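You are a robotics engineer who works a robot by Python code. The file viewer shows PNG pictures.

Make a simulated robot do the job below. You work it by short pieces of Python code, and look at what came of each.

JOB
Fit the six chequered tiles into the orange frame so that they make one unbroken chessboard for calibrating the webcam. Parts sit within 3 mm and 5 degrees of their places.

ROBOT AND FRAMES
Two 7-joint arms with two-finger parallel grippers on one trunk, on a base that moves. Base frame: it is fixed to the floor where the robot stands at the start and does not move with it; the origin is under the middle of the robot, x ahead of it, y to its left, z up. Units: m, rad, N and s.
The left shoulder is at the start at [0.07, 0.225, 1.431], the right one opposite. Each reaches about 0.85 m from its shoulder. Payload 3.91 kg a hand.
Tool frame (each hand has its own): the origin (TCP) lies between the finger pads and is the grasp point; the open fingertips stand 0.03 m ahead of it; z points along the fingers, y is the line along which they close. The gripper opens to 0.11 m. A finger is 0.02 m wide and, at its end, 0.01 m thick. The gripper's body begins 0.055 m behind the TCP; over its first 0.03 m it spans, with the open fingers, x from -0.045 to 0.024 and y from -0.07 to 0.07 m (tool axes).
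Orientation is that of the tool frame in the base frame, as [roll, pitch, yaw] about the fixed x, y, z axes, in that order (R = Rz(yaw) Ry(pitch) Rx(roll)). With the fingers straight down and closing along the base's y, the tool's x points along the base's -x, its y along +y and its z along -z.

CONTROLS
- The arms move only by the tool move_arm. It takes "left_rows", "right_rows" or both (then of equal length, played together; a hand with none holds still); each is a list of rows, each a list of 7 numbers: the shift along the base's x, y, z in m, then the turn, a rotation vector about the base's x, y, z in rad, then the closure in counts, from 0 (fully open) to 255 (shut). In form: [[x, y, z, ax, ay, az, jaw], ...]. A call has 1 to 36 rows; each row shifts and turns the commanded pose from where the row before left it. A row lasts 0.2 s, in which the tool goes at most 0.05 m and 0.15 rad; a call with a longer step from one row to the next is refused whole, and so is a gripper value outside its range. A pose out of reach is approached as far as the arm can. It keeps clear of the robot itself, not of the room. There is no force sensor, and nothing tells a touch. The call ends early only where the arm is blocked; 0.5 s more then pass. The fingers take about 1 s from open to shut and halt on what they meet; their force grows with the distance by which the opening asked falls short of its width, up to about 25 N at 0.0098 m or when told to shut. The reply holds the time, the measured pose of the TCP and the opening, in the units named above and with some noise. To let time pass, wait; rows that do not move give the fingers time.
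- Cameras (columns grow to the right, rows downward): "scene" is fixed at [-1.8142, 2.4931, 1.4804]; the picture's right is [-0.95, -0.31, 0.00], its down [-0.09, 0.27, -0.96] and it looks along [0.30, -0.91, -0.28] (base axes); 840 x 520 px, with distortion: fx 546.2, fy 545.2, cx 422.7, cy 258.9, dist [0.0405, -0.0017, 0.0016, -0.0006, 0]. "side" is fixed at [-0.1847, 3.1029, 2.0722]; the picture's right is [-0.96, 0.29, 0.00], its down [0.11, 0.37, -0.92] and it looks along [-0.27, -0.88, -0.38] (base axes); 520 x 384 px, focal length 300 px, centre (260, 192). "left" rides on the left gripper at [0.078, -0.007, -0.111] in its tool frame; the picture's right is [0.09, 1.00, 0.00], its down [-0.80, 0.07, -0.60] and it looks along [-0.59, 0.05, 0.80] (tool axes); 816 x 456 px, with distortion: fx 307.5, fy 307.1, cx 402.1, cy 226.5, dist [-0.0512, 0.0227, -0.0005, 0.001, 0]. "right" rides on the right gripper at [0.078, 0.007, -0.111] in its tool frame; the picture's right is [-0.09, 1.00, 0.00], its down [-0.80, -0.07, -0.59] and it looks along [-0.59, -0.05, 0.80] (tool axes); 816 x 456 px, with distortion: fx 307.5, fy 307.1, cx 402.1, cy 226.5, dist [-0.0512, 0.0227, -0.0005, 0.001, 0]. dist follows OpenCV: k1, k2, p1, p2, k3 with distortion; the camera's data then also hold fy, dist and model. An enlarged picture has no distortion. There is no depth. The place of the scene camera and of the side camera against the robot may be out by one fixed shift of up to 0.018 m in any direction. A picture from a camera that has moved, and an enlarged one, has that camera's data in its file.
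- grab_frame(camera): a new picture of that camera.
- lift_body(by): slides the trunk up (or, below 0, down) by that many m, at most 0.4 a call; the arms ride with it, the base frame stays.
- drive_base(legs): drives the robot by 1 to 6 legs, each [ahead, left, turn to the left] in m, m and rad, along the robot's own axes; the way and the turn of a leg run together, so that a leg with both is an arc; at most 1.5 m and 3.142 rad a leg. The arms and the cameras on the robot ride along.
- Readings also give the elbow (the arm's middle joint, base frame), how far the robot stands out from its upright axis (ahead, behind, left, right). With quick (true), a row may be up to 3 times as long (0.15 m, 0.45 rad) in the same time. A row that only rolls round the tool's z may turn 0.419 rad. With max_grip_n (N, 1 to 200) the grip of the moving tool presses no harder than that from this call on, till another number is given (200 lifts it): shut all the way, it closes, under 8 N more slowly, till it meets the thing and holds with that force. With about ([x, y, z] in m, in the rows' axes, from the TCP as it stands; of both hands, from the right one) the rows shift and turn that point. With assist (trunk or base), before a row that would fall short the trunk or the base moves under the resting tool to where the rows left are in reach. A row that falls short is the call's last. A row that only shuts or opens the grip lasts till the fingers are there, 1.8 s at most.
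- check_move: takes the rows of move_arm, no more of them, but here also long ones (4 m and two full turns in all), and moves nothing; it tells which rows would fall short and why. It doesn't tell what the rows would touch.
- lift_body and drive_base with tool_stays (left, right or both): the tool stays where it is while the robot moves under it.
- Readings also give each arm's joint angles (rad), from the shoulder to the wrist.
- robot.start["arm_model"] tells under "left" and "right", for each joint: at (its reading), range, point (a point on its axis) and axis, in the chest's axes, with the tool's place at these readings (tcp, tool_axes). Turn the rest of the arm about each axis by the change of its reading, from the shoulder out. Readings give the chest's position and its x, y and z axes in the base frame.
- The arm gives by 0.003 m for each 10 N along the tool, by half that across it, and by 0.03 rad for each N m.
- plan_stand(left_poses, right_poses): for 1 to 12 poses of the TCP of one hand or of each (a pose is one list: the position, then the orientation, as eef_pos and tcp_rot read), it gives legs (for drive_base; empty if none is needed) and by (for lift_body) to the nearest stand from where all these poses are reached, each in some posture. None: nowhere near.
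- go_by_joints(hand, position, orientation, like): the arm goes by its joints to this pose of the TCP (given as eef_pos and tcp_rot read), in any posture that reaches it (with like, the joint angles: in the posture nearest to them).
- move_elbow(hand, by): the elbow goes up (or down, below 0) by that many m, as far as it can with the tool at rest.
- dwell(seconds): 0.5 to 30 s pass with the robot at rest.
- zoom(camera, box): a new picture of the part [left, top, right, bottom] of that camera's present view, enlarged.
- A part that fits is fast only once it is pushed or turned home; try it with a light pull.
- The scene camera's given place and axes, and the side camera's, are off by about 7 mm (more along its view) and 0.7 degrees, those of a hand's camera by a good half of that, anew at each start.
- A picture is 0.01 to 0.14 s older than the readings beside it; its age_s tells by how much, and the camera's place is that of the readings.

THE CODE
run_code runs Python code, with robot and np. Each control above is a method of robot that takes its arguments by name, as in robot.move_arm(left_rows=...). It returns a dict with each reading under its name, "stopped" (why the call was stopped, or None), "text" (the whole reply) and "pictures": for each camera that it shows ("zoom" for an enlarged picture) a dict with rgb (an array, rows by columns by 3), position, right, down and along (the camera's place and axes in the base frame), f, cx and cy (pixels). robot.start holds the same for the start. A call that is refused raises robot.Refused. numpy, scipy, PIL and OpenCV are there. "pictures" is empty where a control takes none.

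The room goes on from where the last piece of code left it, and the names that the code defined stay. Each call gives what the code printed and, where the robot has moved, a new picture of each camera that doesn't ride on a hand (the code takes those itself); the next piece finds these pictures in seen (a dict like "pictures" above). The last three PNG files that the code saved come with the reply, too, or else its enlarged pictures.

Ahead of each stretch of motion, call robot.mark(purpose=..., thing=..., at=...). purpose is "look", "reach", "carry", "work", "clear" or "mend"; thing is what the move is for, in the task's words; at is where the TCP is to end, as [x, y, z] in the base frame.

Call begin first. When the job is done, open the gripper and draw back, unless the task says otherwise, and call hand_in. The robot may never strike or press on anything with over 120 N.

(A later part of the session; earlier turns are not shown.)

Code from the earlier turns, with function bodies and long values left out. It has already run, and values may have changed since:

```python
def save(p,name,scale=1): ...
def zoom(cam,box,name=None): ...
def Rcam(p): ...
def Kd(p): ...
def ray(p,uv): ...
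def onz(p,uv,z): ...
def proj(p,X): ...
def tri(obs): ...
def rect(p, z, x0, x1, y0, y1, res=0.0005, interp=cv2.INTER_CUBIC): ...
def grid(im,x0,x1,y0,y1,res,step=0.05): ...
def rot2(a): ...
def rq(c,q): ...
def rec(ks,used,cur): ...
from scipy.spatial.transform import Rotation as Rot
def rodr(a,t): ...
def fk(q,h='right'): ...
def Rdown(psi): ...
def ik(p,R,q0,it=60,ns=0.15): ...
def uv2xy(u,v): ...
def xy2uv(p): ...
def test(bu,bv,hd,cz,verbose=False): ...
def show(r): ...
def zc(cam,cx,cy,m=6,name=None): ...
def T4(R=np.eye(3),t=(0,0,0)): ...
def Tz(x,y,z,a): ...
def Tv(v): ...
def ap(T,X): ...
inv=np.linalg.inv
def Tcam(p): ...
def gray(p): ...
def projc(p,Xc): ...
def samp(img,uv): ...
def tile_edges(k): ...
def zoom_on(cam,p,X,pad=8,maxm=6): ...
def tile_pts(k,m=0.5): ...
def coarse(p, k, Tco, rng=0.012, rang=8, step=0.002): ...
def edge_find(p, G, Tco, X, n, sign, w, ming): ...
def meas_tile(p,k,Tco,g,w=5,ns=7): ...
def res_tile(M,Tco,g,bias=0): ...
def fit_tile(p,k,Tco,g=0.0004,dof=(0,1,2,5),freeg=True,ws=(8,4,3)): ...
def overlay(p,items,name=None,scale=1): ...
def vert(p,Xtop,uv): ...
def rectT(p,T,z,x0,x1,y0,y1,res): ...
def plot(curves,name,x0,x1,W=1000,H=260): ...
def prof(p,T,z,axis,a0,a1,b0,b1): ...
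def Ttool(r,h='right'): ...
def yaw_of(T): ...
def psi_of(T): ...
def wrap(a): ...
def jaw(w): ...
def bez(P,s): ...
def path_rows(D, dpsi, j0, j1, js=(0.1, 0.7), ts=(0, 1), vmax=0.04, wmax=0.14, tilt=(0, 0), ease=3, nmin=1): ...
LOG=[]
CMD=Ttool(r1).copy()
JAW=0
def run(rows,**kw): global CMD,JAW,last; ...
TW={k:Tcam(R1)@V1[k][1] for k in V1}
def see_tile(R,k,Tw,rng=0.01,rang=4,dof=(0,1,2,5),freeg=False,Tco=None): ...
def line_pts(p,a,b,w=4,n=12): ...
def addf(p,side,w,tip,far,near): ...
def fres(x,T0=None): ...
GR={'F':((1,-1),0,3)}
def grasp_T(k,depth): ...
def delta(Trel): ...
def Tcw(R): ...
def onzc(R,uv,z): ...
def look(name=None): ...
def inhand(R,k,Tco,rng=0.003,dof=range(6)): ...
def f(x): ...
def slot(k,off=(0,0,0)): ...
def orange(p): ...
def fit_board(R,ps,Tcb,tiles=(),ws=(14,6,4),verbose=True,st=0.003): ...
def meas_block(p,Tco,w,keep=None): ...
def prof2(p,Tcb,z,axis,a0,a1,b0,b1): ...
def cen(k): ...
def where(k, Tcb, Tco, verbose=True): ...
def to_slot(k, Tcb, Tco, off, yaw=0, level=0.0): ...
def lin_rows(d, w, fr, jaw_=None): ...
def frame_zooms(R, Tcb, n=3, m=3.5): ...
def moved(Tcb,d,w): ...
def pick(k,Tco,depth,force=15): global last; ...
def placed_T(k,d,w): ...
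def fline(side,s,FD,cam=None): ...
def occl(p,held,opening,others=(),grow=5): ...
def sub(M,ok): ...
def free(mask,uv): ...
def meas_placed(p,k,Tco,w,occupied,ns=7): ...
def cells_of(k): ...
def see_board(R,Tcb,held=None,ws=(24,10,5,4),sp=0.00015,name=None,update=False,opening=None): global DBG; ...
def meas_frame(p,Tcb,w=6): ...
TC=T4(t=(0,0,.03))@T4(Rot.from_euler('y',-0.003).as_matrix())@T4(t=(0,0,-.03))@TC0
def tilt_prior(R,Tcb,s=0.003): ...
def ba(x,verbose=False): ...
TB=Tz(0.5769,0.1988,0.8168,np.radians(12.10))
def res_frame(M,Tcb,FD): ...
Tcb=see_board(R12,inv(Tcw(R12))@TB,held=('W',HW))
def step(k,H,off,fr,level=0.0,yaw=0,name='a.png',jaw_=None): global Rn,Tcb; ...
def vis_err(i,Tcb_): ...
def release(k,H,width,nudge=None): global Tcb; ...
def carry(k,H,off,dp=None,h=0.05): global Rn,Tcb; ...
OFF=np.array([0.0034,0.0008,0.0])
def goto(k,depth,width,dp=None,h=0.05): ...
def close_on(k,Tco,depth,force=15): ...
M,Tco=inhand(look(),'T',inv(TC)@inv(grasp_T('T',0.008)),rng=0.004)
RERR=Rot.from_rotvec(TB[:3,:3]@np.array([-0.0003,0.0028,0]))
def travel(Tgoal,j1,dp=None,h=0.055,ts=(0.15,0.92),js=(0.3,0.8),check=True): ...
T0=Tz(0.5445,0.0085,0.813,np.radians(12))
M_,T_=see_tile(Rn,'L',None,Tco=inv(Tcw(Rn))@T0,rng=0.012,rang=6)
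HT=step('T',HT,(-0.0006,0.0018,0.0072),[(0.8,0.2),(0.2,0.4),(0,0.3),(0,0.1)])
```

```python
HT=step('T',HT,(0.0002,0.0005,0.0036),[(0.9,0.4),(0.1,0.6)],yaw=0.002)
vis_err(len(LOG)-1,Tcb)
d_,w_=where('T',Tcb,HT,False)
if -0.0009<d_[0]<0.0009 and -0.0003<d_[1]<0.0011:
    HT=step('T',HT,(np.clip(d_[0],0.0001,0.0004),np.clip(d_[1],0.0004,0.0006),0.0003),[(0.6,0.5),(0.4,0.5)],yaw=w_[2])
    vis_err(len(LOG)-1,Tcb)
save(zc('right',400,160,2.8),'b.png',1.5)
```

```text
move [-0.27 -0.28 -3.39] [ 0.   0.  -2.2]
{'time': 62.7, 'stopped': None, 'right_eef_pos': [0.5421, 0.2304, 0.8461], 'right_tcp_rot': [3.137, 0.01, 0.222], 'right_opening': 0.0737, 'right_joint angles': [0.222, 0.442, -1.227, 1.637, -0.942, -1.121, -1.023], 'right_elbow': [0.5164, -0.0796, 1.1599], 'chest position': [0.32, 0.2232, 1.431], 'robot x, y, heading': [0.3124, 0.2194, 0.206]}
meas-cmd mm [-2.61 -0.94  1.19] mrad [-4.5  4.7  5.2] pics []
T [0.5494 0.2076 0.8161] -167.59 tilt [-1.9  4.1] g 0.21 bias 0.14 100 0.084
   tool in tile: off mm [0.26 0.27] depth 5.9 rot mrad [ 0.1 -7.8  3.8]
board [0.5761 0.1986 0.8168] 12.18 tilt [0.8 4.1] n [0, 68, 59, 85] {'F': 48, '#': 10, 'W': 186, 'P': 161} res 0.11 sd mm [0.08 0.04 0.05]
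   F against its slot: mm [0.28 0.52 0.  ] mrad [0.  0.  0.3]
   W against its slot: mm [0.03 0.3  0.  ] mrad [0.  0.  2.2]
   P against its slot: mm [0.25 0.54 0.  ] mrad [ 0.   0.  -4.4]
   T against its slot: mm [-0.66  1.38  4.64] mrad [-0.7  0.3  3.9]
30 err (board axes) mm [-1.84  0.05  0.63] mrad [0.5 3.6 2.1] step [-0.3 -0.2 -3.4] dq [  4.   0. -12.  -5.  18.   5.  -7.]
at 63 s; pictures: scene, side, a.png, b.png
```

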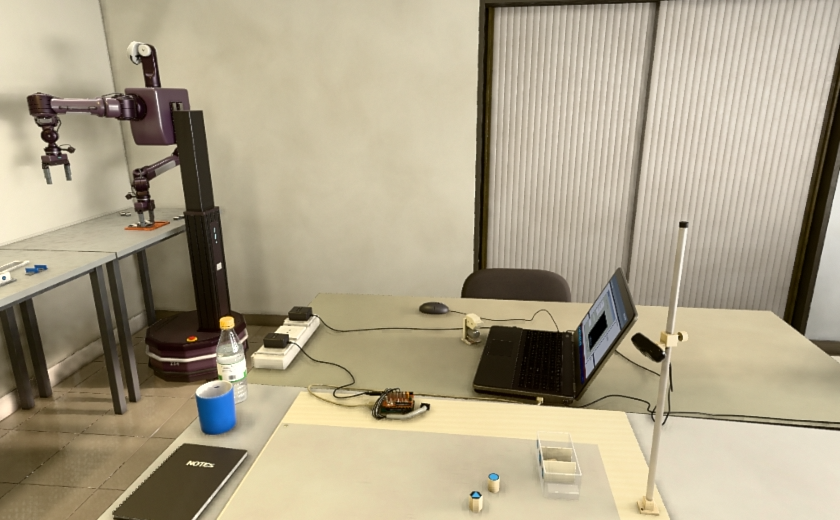

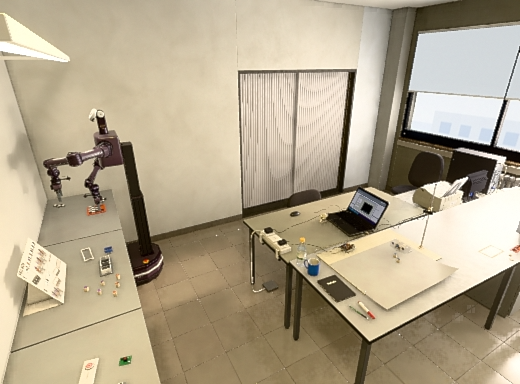

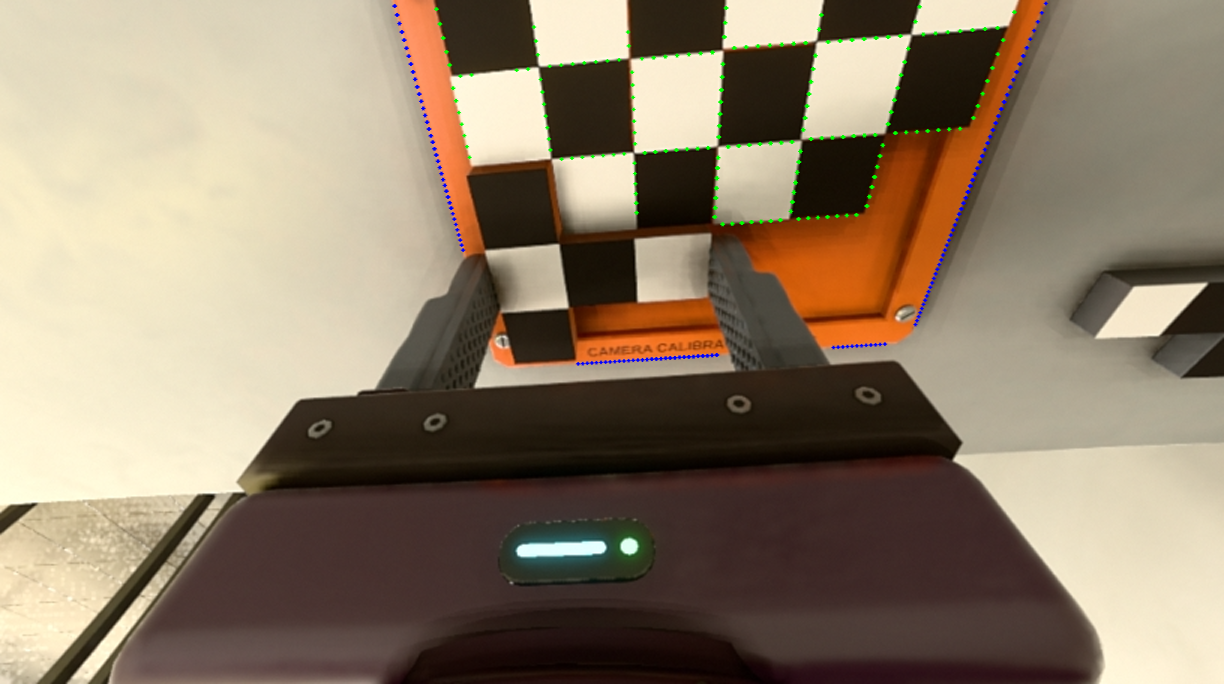

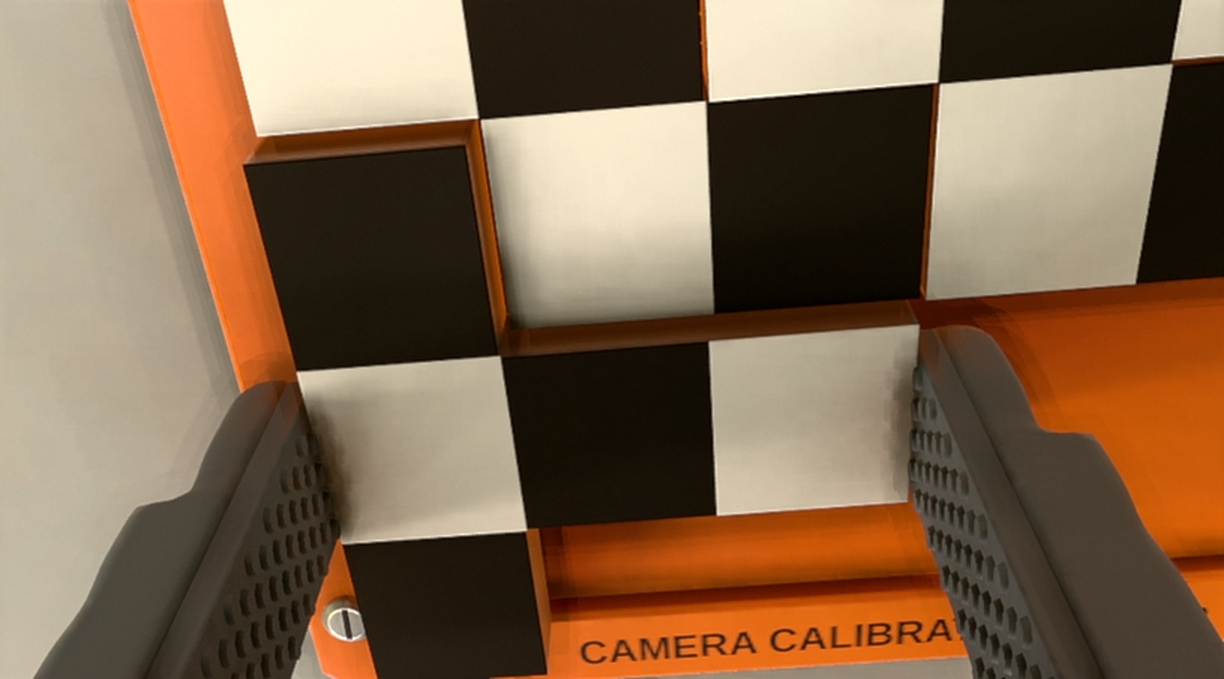

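```python
HT=step('T',HT,(0.0,0.00065,0.0006),[(0.9,0.15),(0.1,0.45),(0,0.4)],yaw=0.002)
vis_err(len(LOG)-1,Tcb)
save(zc('right',400,160,2.8),'b.png',1.5)
```

```text
move [ 0.79 -0.57 -4.04] [ 0.  -0.  -1.9]
{'time': 63.6, 'stopped': None, 'right_eef_pos': [0.5426, 0.2299, 0.8423], 'right_tcp_rot': [3.137, 0.01, 0.22], 'right_opening': 0.0737, 'right_joint angles': [0.229, 0.442, -1.239, 1.623, -0.922, -1.11, -1.035], 'right_elbow': [0.5247, -0.0778, 1.1607], 'chest position': [0.32, 0.223, 1.431], 'robot x, y, heading': [0.3124, 0.2194, 0.206]}
meas-cmd mm [-2.9  -0.87  1.43] mrad [-4.5  4.7  5.2] pics []
T [0.5494 0.2075 0.8125] -167.95 tilt [1.6 7.2] g 0.21 bias -0.38 99 0.622
   tool in tile: off mm [0.62 0.28] depth 6.15 rot mrad [-3.6 -4.1  6.7]
board [0.5748 0.1991 0.817 ] 12.03 tilt [2.2 1.6] n [0, 68, 72, 79] {'F': 63, '#': 10, 'W': 166, 'P': 170} res 0.11 sd mm [0.08 0.04 0.05]
   F against its slot: mm [0.29 0.52 0.  ] mrad [0.  0.  0.1]
   W against its slot: mm [0.04 0.29 0.  ] mrad [0.  0.  2.1]
   P against its slot: mm [0.26 0.54 0.  ] mrad [ 0.   0.  -4.4]
   T against its slot: mm [0.65 0.4  0.51] mrad [-5.6  3.6  0.4]
31 err (board axes) mm [-1.51 -0.08  0.35] mrad [-0.8  3.3  3.4] step [ 0.7 -0.7 -4. ] dq [  7.   0. -12. -14.  20.  11. -12.]
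at 64 s; pictures: scene, side, a.png, b.png
```

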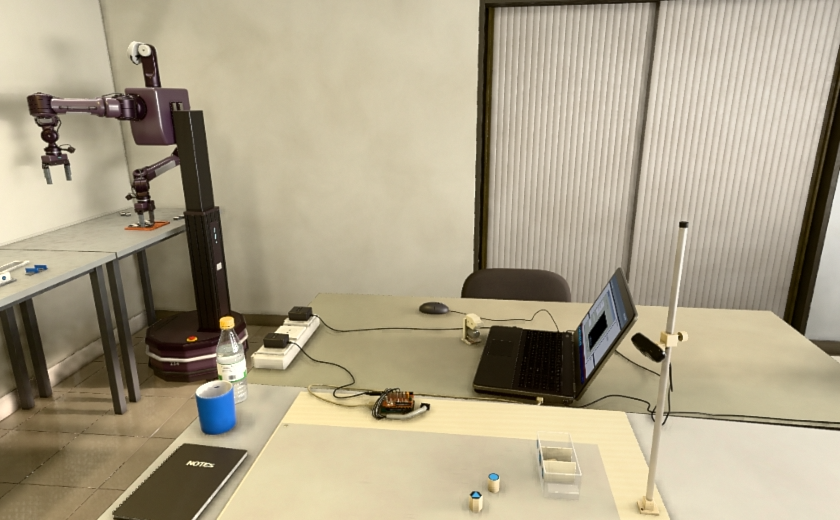

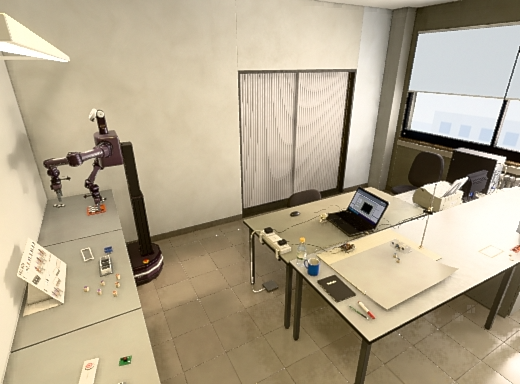

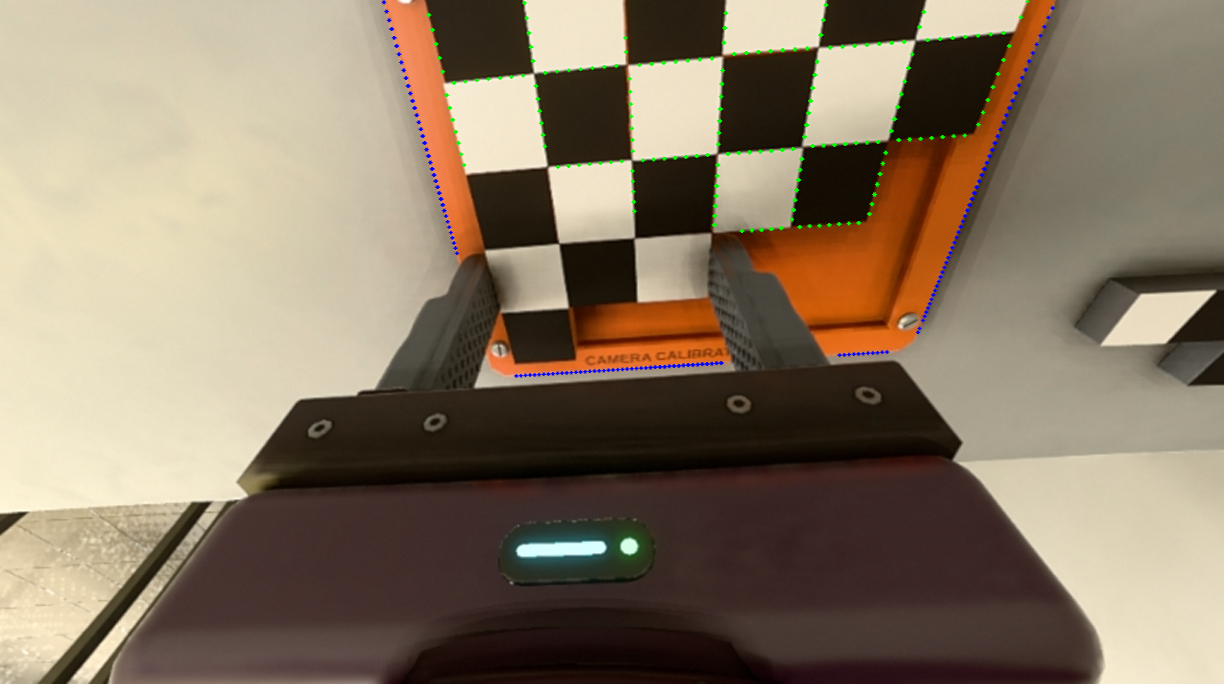

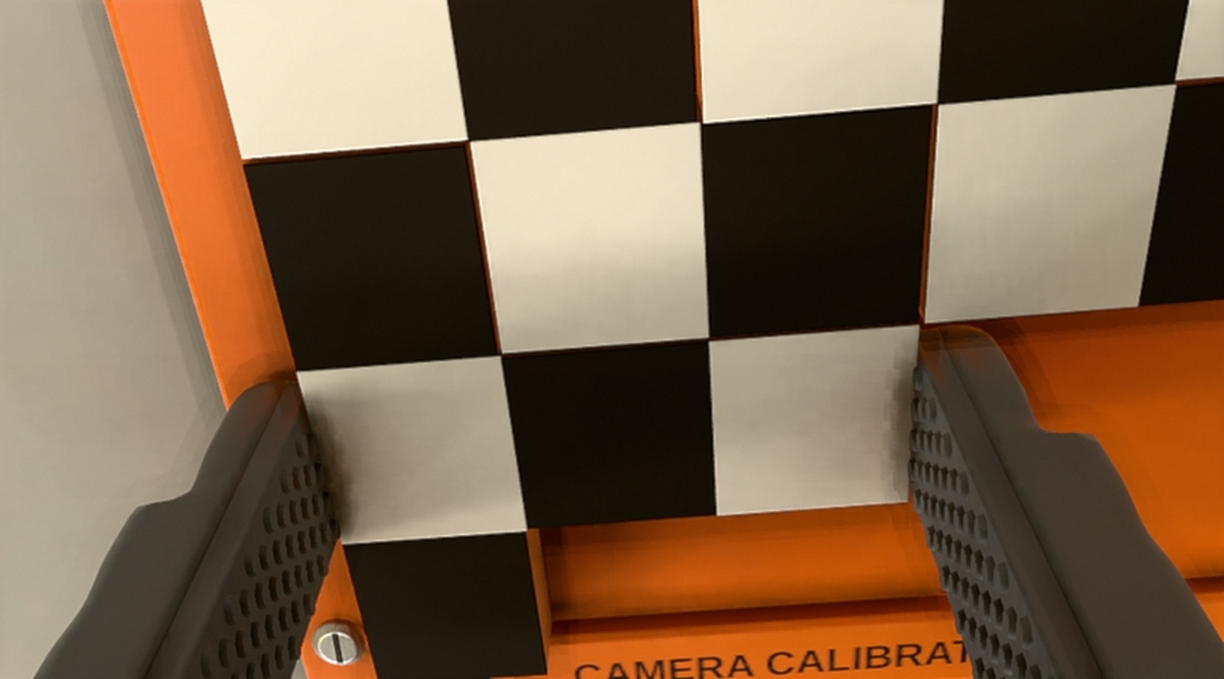

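```python
dT,wT=release('T',HT,0.083)
assert np.abs(dT).max()<0.0012
GR['L']=((0,-1+0.05),np.pi/2,1)
TW['L'][2,3]=0.813
R,M,Tco=goto('L',0.0065,0.040)
```

```text
{'time': 64.6, 'stopped': None, 'right_eef_pos': [0.5428, 0.2316, 0.8404], 'right_tcp_rot': [3.136, 0.01, 0.22], 'right_opening': 0.0826, 'right_joint angles': [0.229, 0.44, -1.239, 1.62, -0.923, -1.112, -1.033], 'right_elbow': [0.5217, -0.0813, 1.1603], 'chest position': [0.32, 0.2232, 1.431], 'robot x, y, heading': [0.3124, 0.2195, 0.206]}
meas-cmd mm [-2.7   0.83 -0.47] mrad [-5.4  4.5  5.2] pics []
T [0.5499 0.2068 0.811 ] -167.99 tilt [0.5 2.8] g 0.21 bias -0.22 103 0.438
board [0.5757 0.1985 0.8162] 12.15 tilt [-0.8  1.9] n [0, 75, 122, 78] {'F': 111, '#': 6, 'W': 167, 'P': 137, 'T': 226} res 0.09 sd mm [0.07 0.04 0.03]
   F against its slot: mm [0.36 0.53 0.  ] mrad [ 0.  0. -0.]
   W against its slot: mm [0.1  0.31 0.  ] mrad [0.  0.  2.3]
   P against its slot: mm [0.32 0.56 0.  ] mrad [ 0.   0.  -4.4]
   T against its slot: mm [0.03 0.54 0.  ] mrad [0.  0.  0.4]
   T against its slot: mm [0.26 0.5  0.13] mrad [-0.7  4.4 -2.6]
[ 0.55544449 -0.00775545  0.8645    ] [ 0.54274759 -0.11833757]
15 -91.8 every row is in reach first rows [[0.0, -0.0, 15.0], [0.0, -2.0, 36.0], [0.0, -6.0, 43.0]] top 0.895 tilt [-3.2 -4.7 -0. ]
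{'time': 68.2, 'stopped': None, 'right_eef_pos': [0.5563, -0.009, 0.8638], 'right_tcp_rot': [3.138, 0.003, -1.383], 'right_opening': 0.0408, 'right_joint angles': [-0.565, 0.944, -0.401, 1.957, -0.684, -0.84, -0.07], 'right_elbow': [0.4001, -0.2349, 1.2665], 'chest position': [0.3195, 0.2208, 1.4309], 'robot x, y, heading': [0.3124, 0.2194, 0.206]}
meas-cmd mm [-2.54 -2.04 -0.7 ] mrad [1.4 6.8 5.1] pics []
[0.516, 0.265, 0.512, 0.545]
L [0.5506 0.0141 0.8086] 10.45 tilt [-5.6  1. ] g 0.21 bias 0.08 91 0.122
   tool in tile: off mm [ 1.52 -1.02] depth -21.89 rot mrad [ 0.1 10.2  3. ]
at 68 s; pictures: scene, side, b.png, a.png
```

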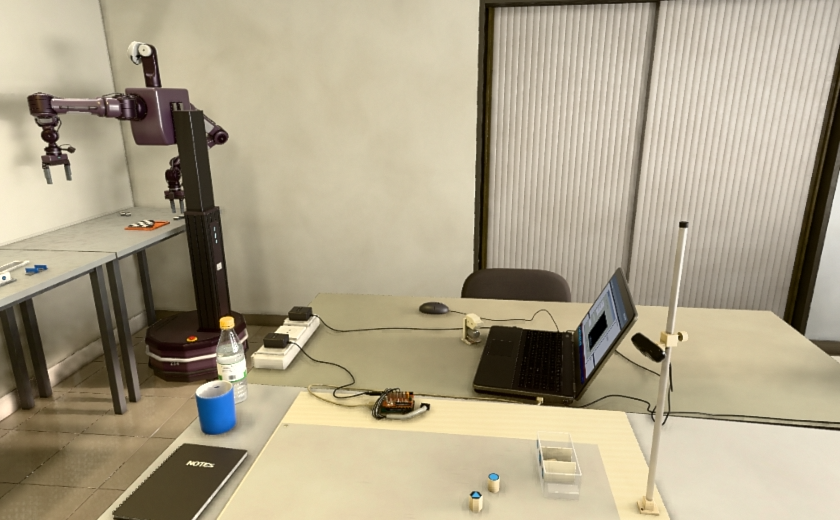

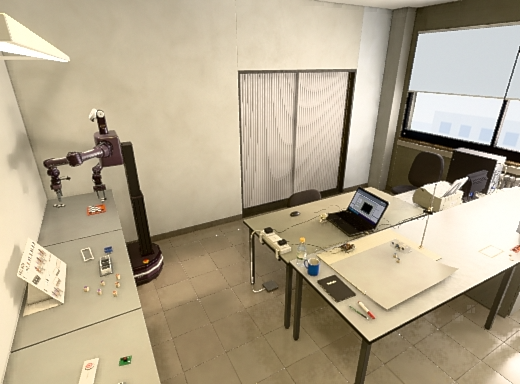

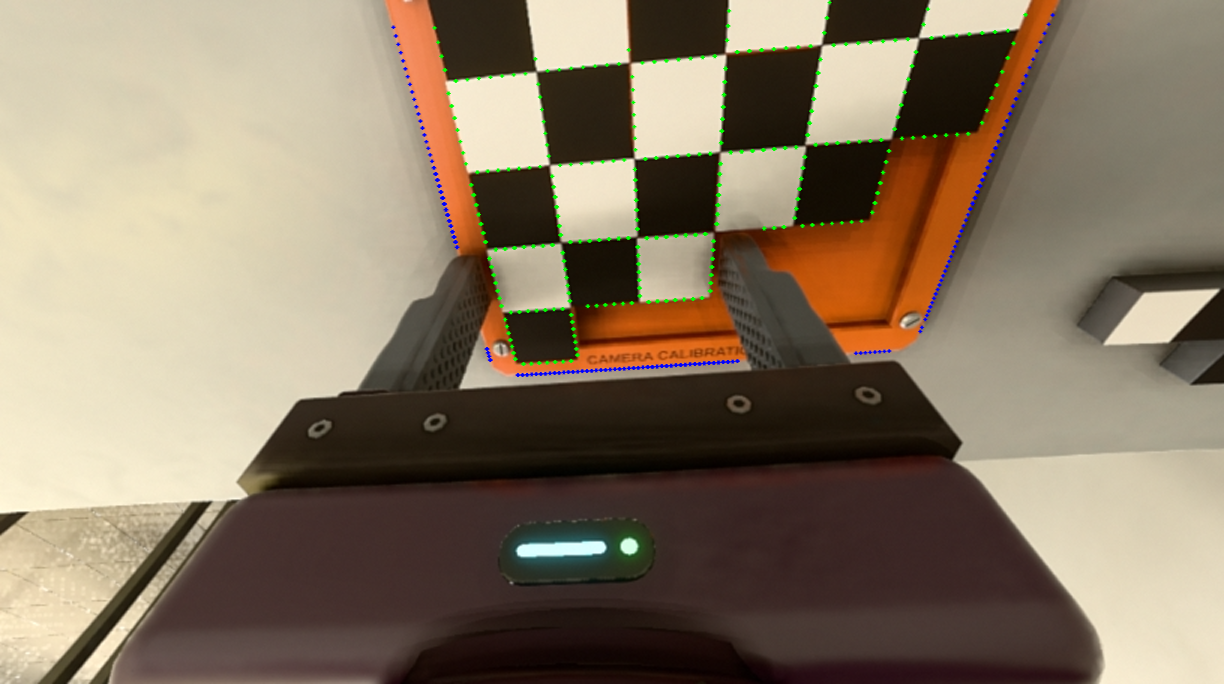

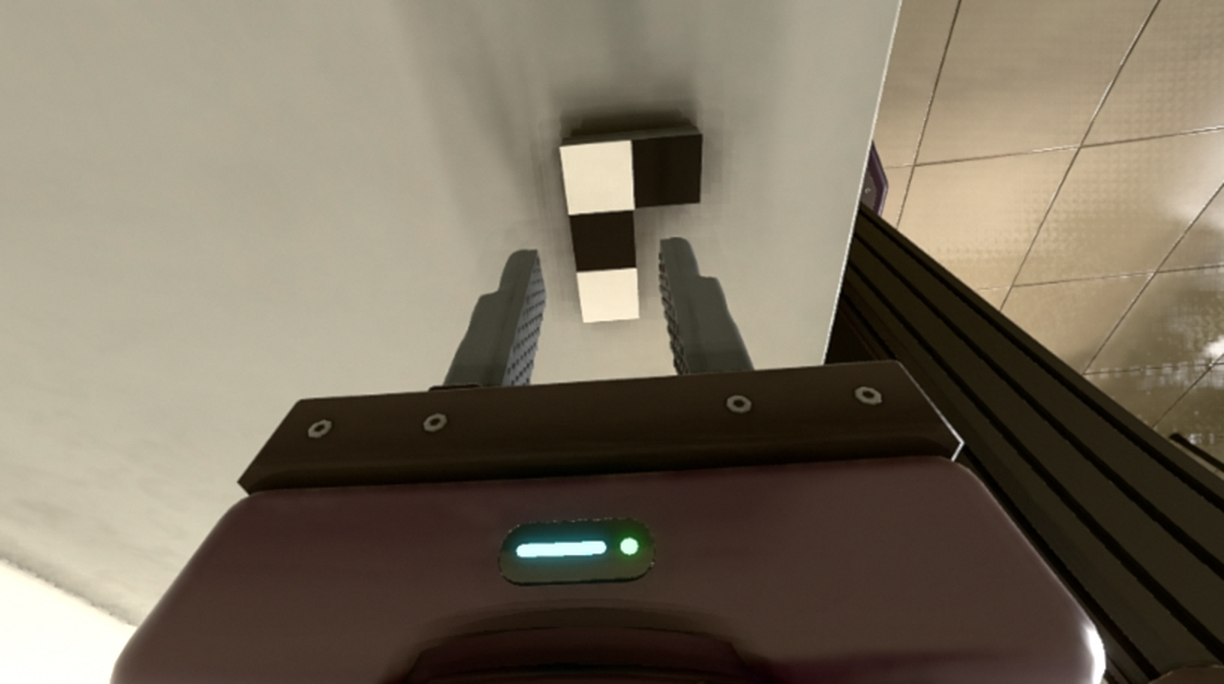

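```python
d,w=delta(TC@Tco@grasp_T('L',0.0062)); print(d*1000,w*1000)
w[:2]*=0.6
r=run(lin_rows(d*[0.8,0.8,1],w,[(0.7,0.2),(0.3,0.4),(0,0.3),(0,0.1)])); print(r['stands out'])
GR['L']=((0,-1),np.pi/2,1)
R=look('a.png'); M,Tco=inhand(R,'L',inv(TC)@inv(grasp_T('L',0.0062)),rng=0.004)
d,w=delta(TC@Tco@grasp_T('L',0.0065))
if len(M['X'])>50 and np.abs(d).max()<0.004:
    d=np.where(np.abs(d)>0.0008,0.7*d,0)
    run(([[float(d[0]),float(d[1]),float(d[2]),0,0,0,JAW]] if np.abs(d).max()>0 else [])+[[0,0,0,0,0,0,255]],max_grip_n=15)
    R=look('a.png'); M,HL=inhand(R,'L',inv(TC)@inv(grasp_T('L',0.0065)),rng=0.004)
```

```text
[ -1.31988094   0.80508448 -28.11192716] [  1.7974329  -10.05784413  -2.96577947]
{'time': 69.4, 'stopped': None, 'right_eef_pos': [0.5529, -0.0078, 0.8358], 'right_tcp_rot': [-3.139, 0.002, -1.392], 'right_opening': 0.0408, 'right_joint angles': [-0.531, 0.899, -0.469, 1.864, -0.571, -0.819, -0.169], 'right_elbow': [0.398, -0.2272, 1.2562], 'chest position': [0.3194, 0.2208, 1.4309], 'robot x, y, heading': [0.3124, 0.2194, 0.206]}
meas-cmd mm [-4.89 -1.49 -0.59] mrad [ 0.5  6.5 -0.9] pics []
[0.516, 0.265, 0.512, 0.535]
L [0.5515 0.0125 0.8086] 10.51 tilt [-2.3 -0.2] g 0.21 bias 0.09 89 0.117
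   tool in tile: off mm [-0.73  1.52] depth 5.86 rot mrad [ 0.4 -1.6 -5.6]
{'time': 70.8, 'stopped': None, 'right_eef_pos': [0.5549, -0.0092, 0.8369], 'right_tcp_rot': [-3.137, 0.004, -1.392], 'right_opening': 0.0236, 'right_joint angles': [-0.534, 0.906, -0.468, 1.866, -0.569, -0.812, -0.169], 'right_elbow': [0.3975, -0.229, 1.2559], 'chest position': [0.3195, 0.2208, 1.4309], 'robot x, y, heading': [0.3124, 0.2194, 0.206]}
meas-cmd mm [-3.59 -1.94  0.51] mrad [ 2.8  4.9 -0.9] pics []
L [0.5519 0.0138 0.8087] 10.52 tilt [-1.8  2.8] g 0.21 bias 0.11 82 0.087
   tool in tile: off mm [-0.37 -0.16] depth 6.06 rot mrad [ 3.1 -4.1 -6.2]
at 71 s; pictures: scene, side, a.png
```

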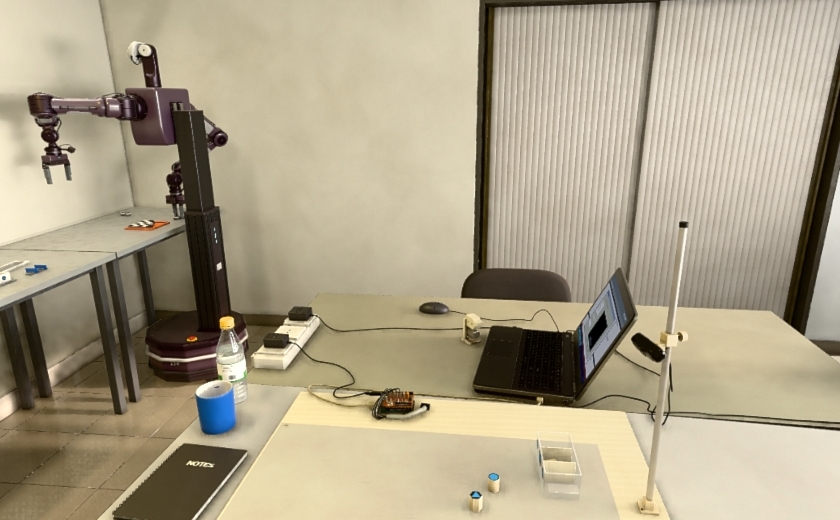

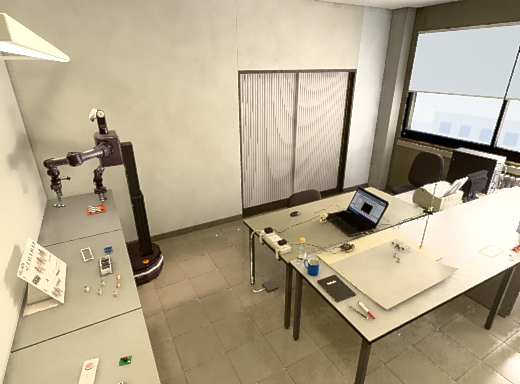

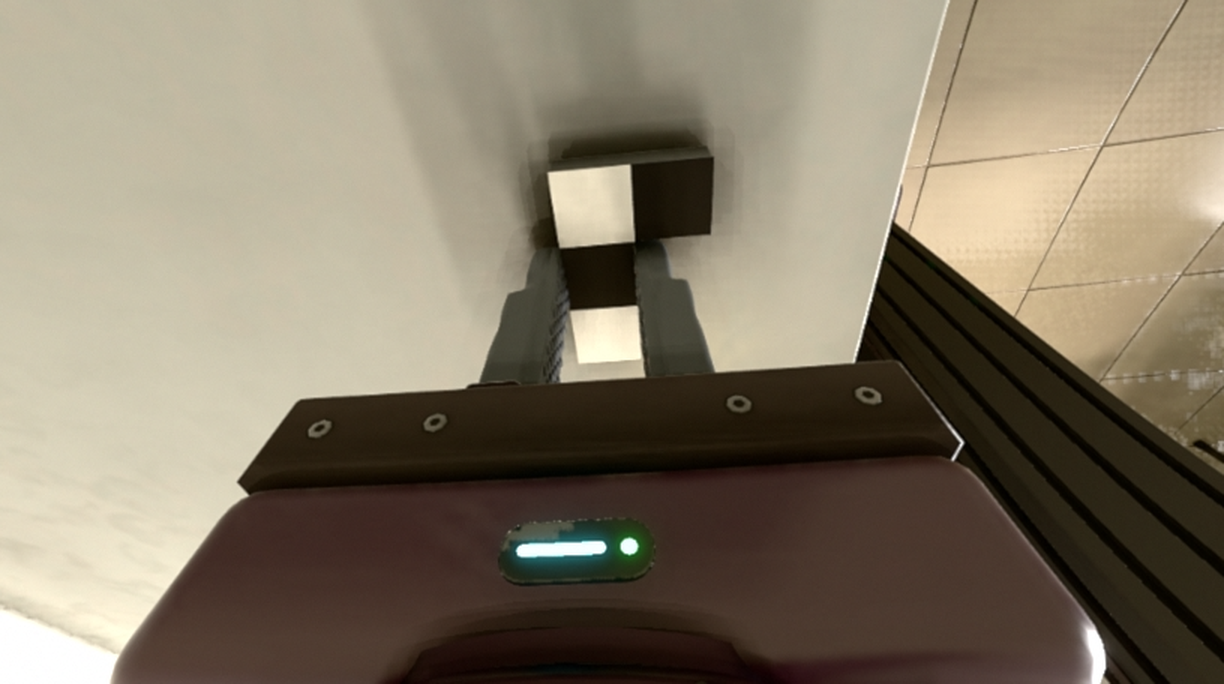

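```python
HL=carry('L',HL,(-0.0016,-0.0016,0.020),h=0.04)
print(last['stands out'])
```

```text
14 -88.6 every row is in reach first rows [[0.0, 0.0, 15.0], [0.0, 2.0, 30.0], [0.0, 4.0, 36.0]] top 0.88 tilt [ 6.2 -4.4  0. ]
{'time': 74.0, 'stopped': None, 'right_eef_pos': [0.5645, 0.132, 0.8596], 'right_tcp_rot': [-3.14, 0.009, -2.941], 'right_opening': 0.0236, 'right_joint angles': [-0.499, 0.419, -0.473, 1.899, -0.293, -1.243, 0.901], 'right_elbow': [0.3376, -0.119, 1.1792], 'chest position': [0.3202, 0.2215, 1.431], 'robot x, y, heading': [0.3124, 0.2194, 0.206]}
meas-cmd mm [-2.99  0.32 -1.14] mrad [ 2.8 -2.6 -4.3] pics []
L [0.5891 0.1347 0.8315] -78.28 tilt [-4.8 -9.2] g 0.21 bias 0.18 72 0.101
   tool in tile: off mm [-0.51 -0.19] depth 5.82 rot mrad [ 0.4 -9.1 -5.5]
board [0.5773 0.1979 0.8172] 11.99 tilt [-1.9 -1.7] n [0, 137, 143, 32] {'F': 104, '#': 2, 'W': 93, 'P': 0, 'T': 249} res 0.07 sd mm [0.11 0.07 0.15]
   F against its slot: mm [0.37 0.56 0.  ] mrad [0.  0.  0.3]
   W against its slot: mm [0.09 0.39 0.  ] mrad [0.  0.  2.5]
   T against its slot: mm [0.09 0.57 0.  ] mrad [0.  0.  0.8]
   L against its slot: mm [-0.17 -1.07 19.6 ] mrad [ 6.7 -7.3 -4.7]
36 err (board axes) mm [-2.29  0.41 -0.15] mrad [ 1.5 -1.8 -4. ] step [ 37.9 134.   24.3] dq [  35. -487.   -5.   33.  276. -431. 1070.]
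[0.516, 0.265, 0.513, 0.412]
at 74 s; pictures: scene, side, a.png
```

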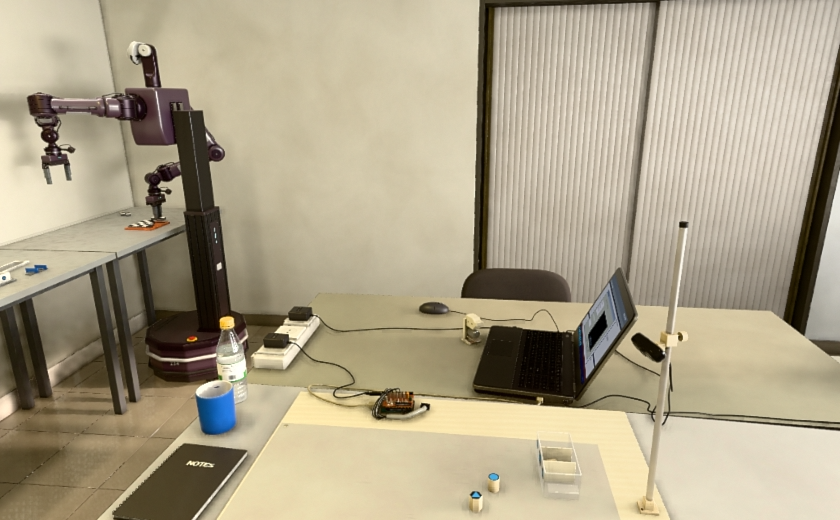

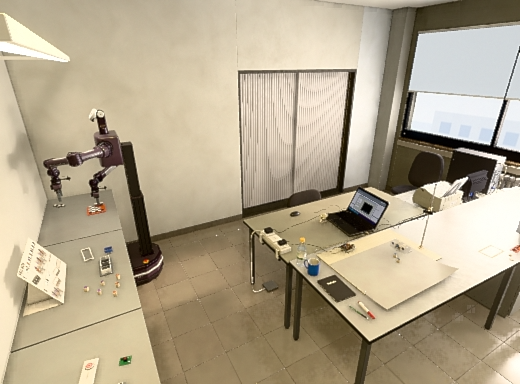

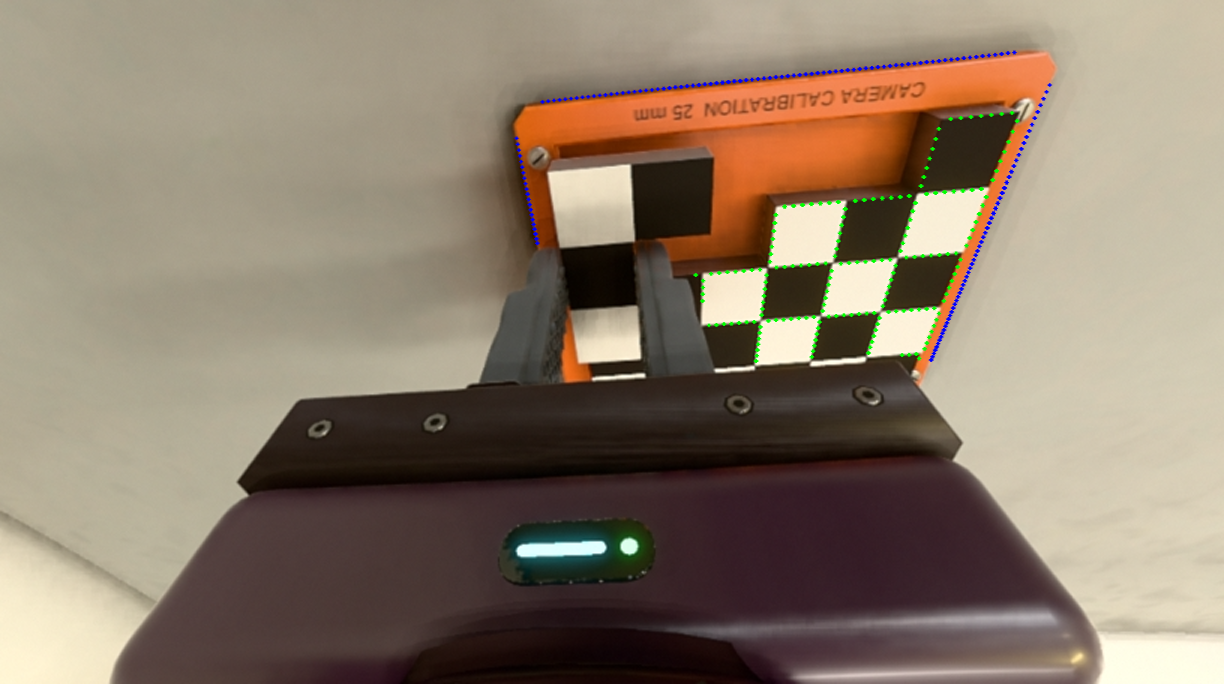

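```python
HL=step('L',HL,(-0.0008,-0.0008,0.0072),[(0.8,0.2),(0.2,0.4),(0,0.3),(0,0.1)],level=0.4)
vis_err(len(LOG)-1,Tcb)
```

```text
move [ -0.62   0.21 -12.4 ] [-3.3  2.3  4.7]
{'time': 75.0, 'stopped': None, 'right_eef_pos': [0.5633, 0.1319, 0.8496], 'right_tcp_rot': [-3.141, 0.0, -2.933], 'right_opening': 0.0236, 'right_joint angles': [-0.482, 0.414, -0.485, 1.855, -0.29, -1.223, 0.892], 'right_elbow': [0.3408, -0.119, 1.1749], 'chest position': [0.3199, 0.2213, 1.431], 'robot x, y, heading': [0.3124, 0.2194, 0.206]}
meas-cmd mm [-3.57  0.01  1.26] mrad [ 5.2  4.1 -1.1] pics []
L [0.5868 0.135  0.8204] -77.77 tilt [ 5.6 -3.4] g 0.21 bias 0.23 81 0.11
   tool in tile: off mm [-0.45 -0.19] depth 5.9 rot mrad [ 1.7 -7.3 -5.1]
board [0.5769 0.1981 0.8177] 11.98 tilt [-2.4 -0.2] n [0, 110, 141, 27] {'F': 85, '#': 0, 'W': 72, 'P': 0, 'T': 237} res 0.07 sd mm [0.11 0.07 0.14]
   F against its slot: mm [0.37 0.57 0.  ] mrad [0.  0.  0.6]
   W against its slot: mm [0.11 0.38 0.  ] mrad [0.  0.  2.6]
   T against its slot: mm [0.09 0.56 0.  ] mrad [0. 0. 1.]
   L against its slot: mm [-1.98 -0.87  8.18] mrad [4.8 4.1 4.4]
37 err (board axes) mm [-3.21  0.32  0.68] mrad [4.  5.4 0.8] step [ -0.6   0.3 -12.4] dq [ 17.  -5. -12. -44.   3.  20.  -9.]
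at 75 s; pictures: scene, side, a.png
```

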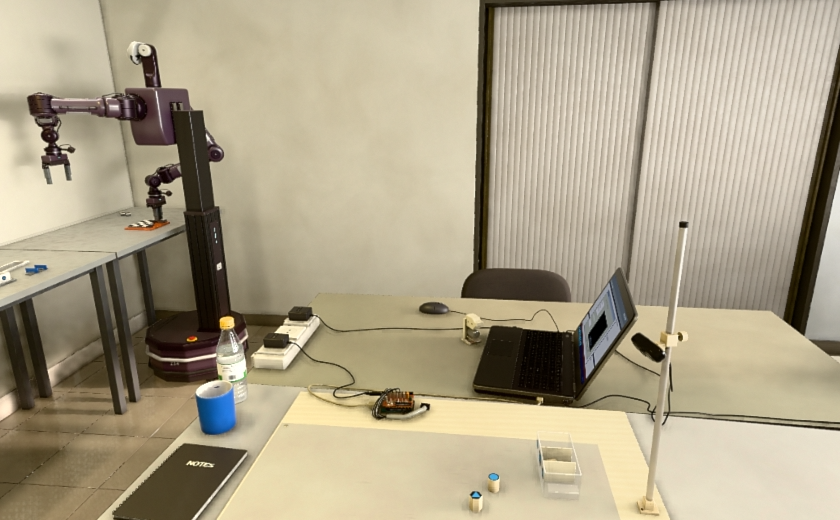

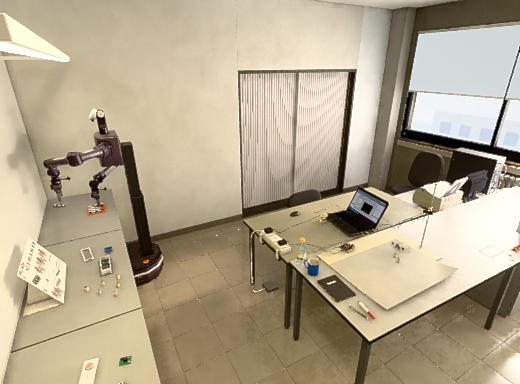

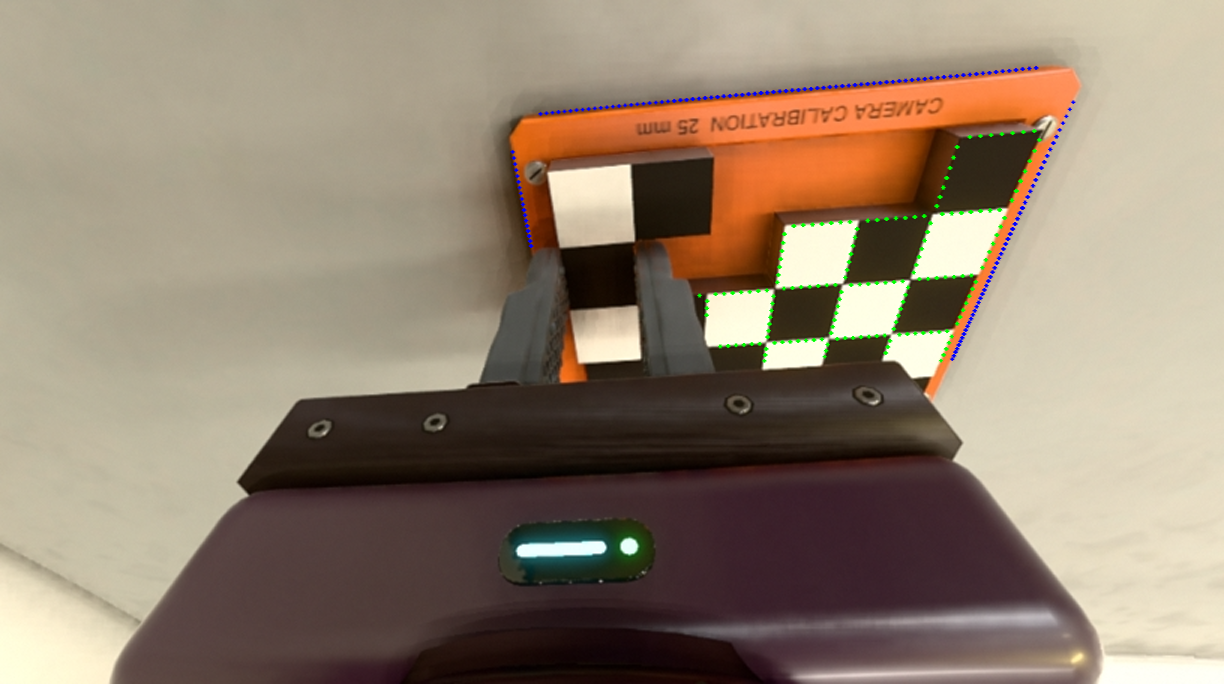

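```python
HL=step('L',HL,(-0.0004,-0.0003,0.0043),[(0.9,0.3),(0.1,0.7)],yaw=0.002)
vis_err(len(LOG)-1,Tcb)
d_,w_=where('L',Tcb,HL,False)
if -0.0011<d_[0]<0.0007 and -0.0011<d_[1]<0.0007:
    HL=step('L',HL,(0.5*(d_[0]-0.0004),0.5*(d_[1]-0.0004),0.0003),[(0.6,0.5),(0.4,0.5)],yaw=w_[2])
    vis_err(len(LOG)-1,Tcb)
save(zc('right',440,170,2.8),'b.png',1.5)
```

```text
move [ 1.44  0.86 -3.87] [ 0.  -0.  -2.4]
{'time': 75.9, 'stopped': None, 'right_eef_pos': [0.565, 0.132, 0.8439], 'right_tcp_rot': [-3.141, 0.0, -2.933], 'right_opening': 0.0236, 'right_joint angles': [-0.473, 0.412, -0.49, 1.84, -0.286, -1.215, 0.89], 'right_elbow': [0.3419, -0.1156, 1.1732], 'chest position': [0.3199, 0.2214, 1.431], 'robot x, y, heading': [0.3124, 0.2194, 0.206]}
meas-cmd mm [-3.31 -0.75 -0.57] mrad [5.2 4.1 1.3] pics []
L [0.5886 0.1365 0.8165] -77.61 tilt [ 5.3 -3.5] g 0.21 bias 0.19 81 0.094
   tool in tile: off mm [-0.44 -0.18] depth 5.95 rot mrad [ 1.8 -6.1 -4.8]
board [0.5772 0.199  0.8173] 12.15 tilt [-1.6 -0.7] n [0, 109, 139, 29] {'F': 83, '#': 0, 'W': 71, 'P': 0, 'T': 231} res 0.08 sd mm [0.11 0.07 0.13]
   F against its slot: mm [0.37 0.56 0.  ] mrad [0.  0.  0.5]
   W against its slot: mm [0.11 0.38 0.  ] mrad [0.  0.  2.6]
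   T against its slot: mm [0.09 0.55 0.  ] mrad [0.  0.  0.9]
   L against its slot: mm [-0.66 -0.57  4.74] mrad [4.2 3.2 4.1]
38 err (board axes) mm [-3.49  0.08  1.07] mrad [4.6 4.3 3.2] step [ 1.6  0.5 -3.9] dq [  9.  -2.  -5. -15.   4.   8.  -2.]
move [ 0.13  0.09 -4.44] [ 0. -0. -0.]
{'time': 76.6, 'stopped': None, 'right_eef_pos': [0.5649, 0.132, 0.8408], 'right_tcp_rot': [-3.141, 0.0, -2.933], 'right_opening': 0.0236, 'right_joint angles': [-0.464, 0.41, -0.496, 1.822, -0.281, -1.204, 0.888], 'right_elbow': [0.3472, -0.1154, 1.1736], 'chest position': [0.32, 0.2215, 1.431], 'robot x, y, heading': [0.3124, 0.2194, 0.206]}
meas-cmd mm [-3.54 -0.84  0.76] mrad [5.2 4.1 1.3] pics []
L [0.5886 0.1353 0.8109] -77.75 tilt [ 6.9 -3.5] g 0.21 bias 0.19 82 0.091
   tool in tile: off mm [-0.44 -0.19] depth 5.93 rot mrad [ 1.7 -6.2 -4.8]
board [0.5766 0.1977 0.8165] 12.06 tilt [-0.5 -0.7] n [0, 97, 139, 30] {'F': 79, '#': 0, 'W': 69, 'P': 0, 'T': 225} res 0.08 sd mm [0.1  0.07 0.13]
   F against its slot: mm [0.37 0.56 0.  ] mrad [0.  0.  0.6]
   W against its slot: mm [0.11 0.37 0.  ] mrad [0.  0.  2.6]
   T against its slot: mm [0.09 0.55 0.  ] mrad [0. 0. 1.]
   L against its slot: mm [ 0.12 -0.54 -0.05] mrad [4.3 3.6 3.3]
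39 err (board axes) mm [-2.87  0.04  0.73] mrad [4.6 4.9 2.4] step [ 0.1  0.1 -4.4] dq [  9.  -2.  -6. -18.   5.  11.  -2.]
at 77 s; pictures: scene, side, a.png, b.png
```

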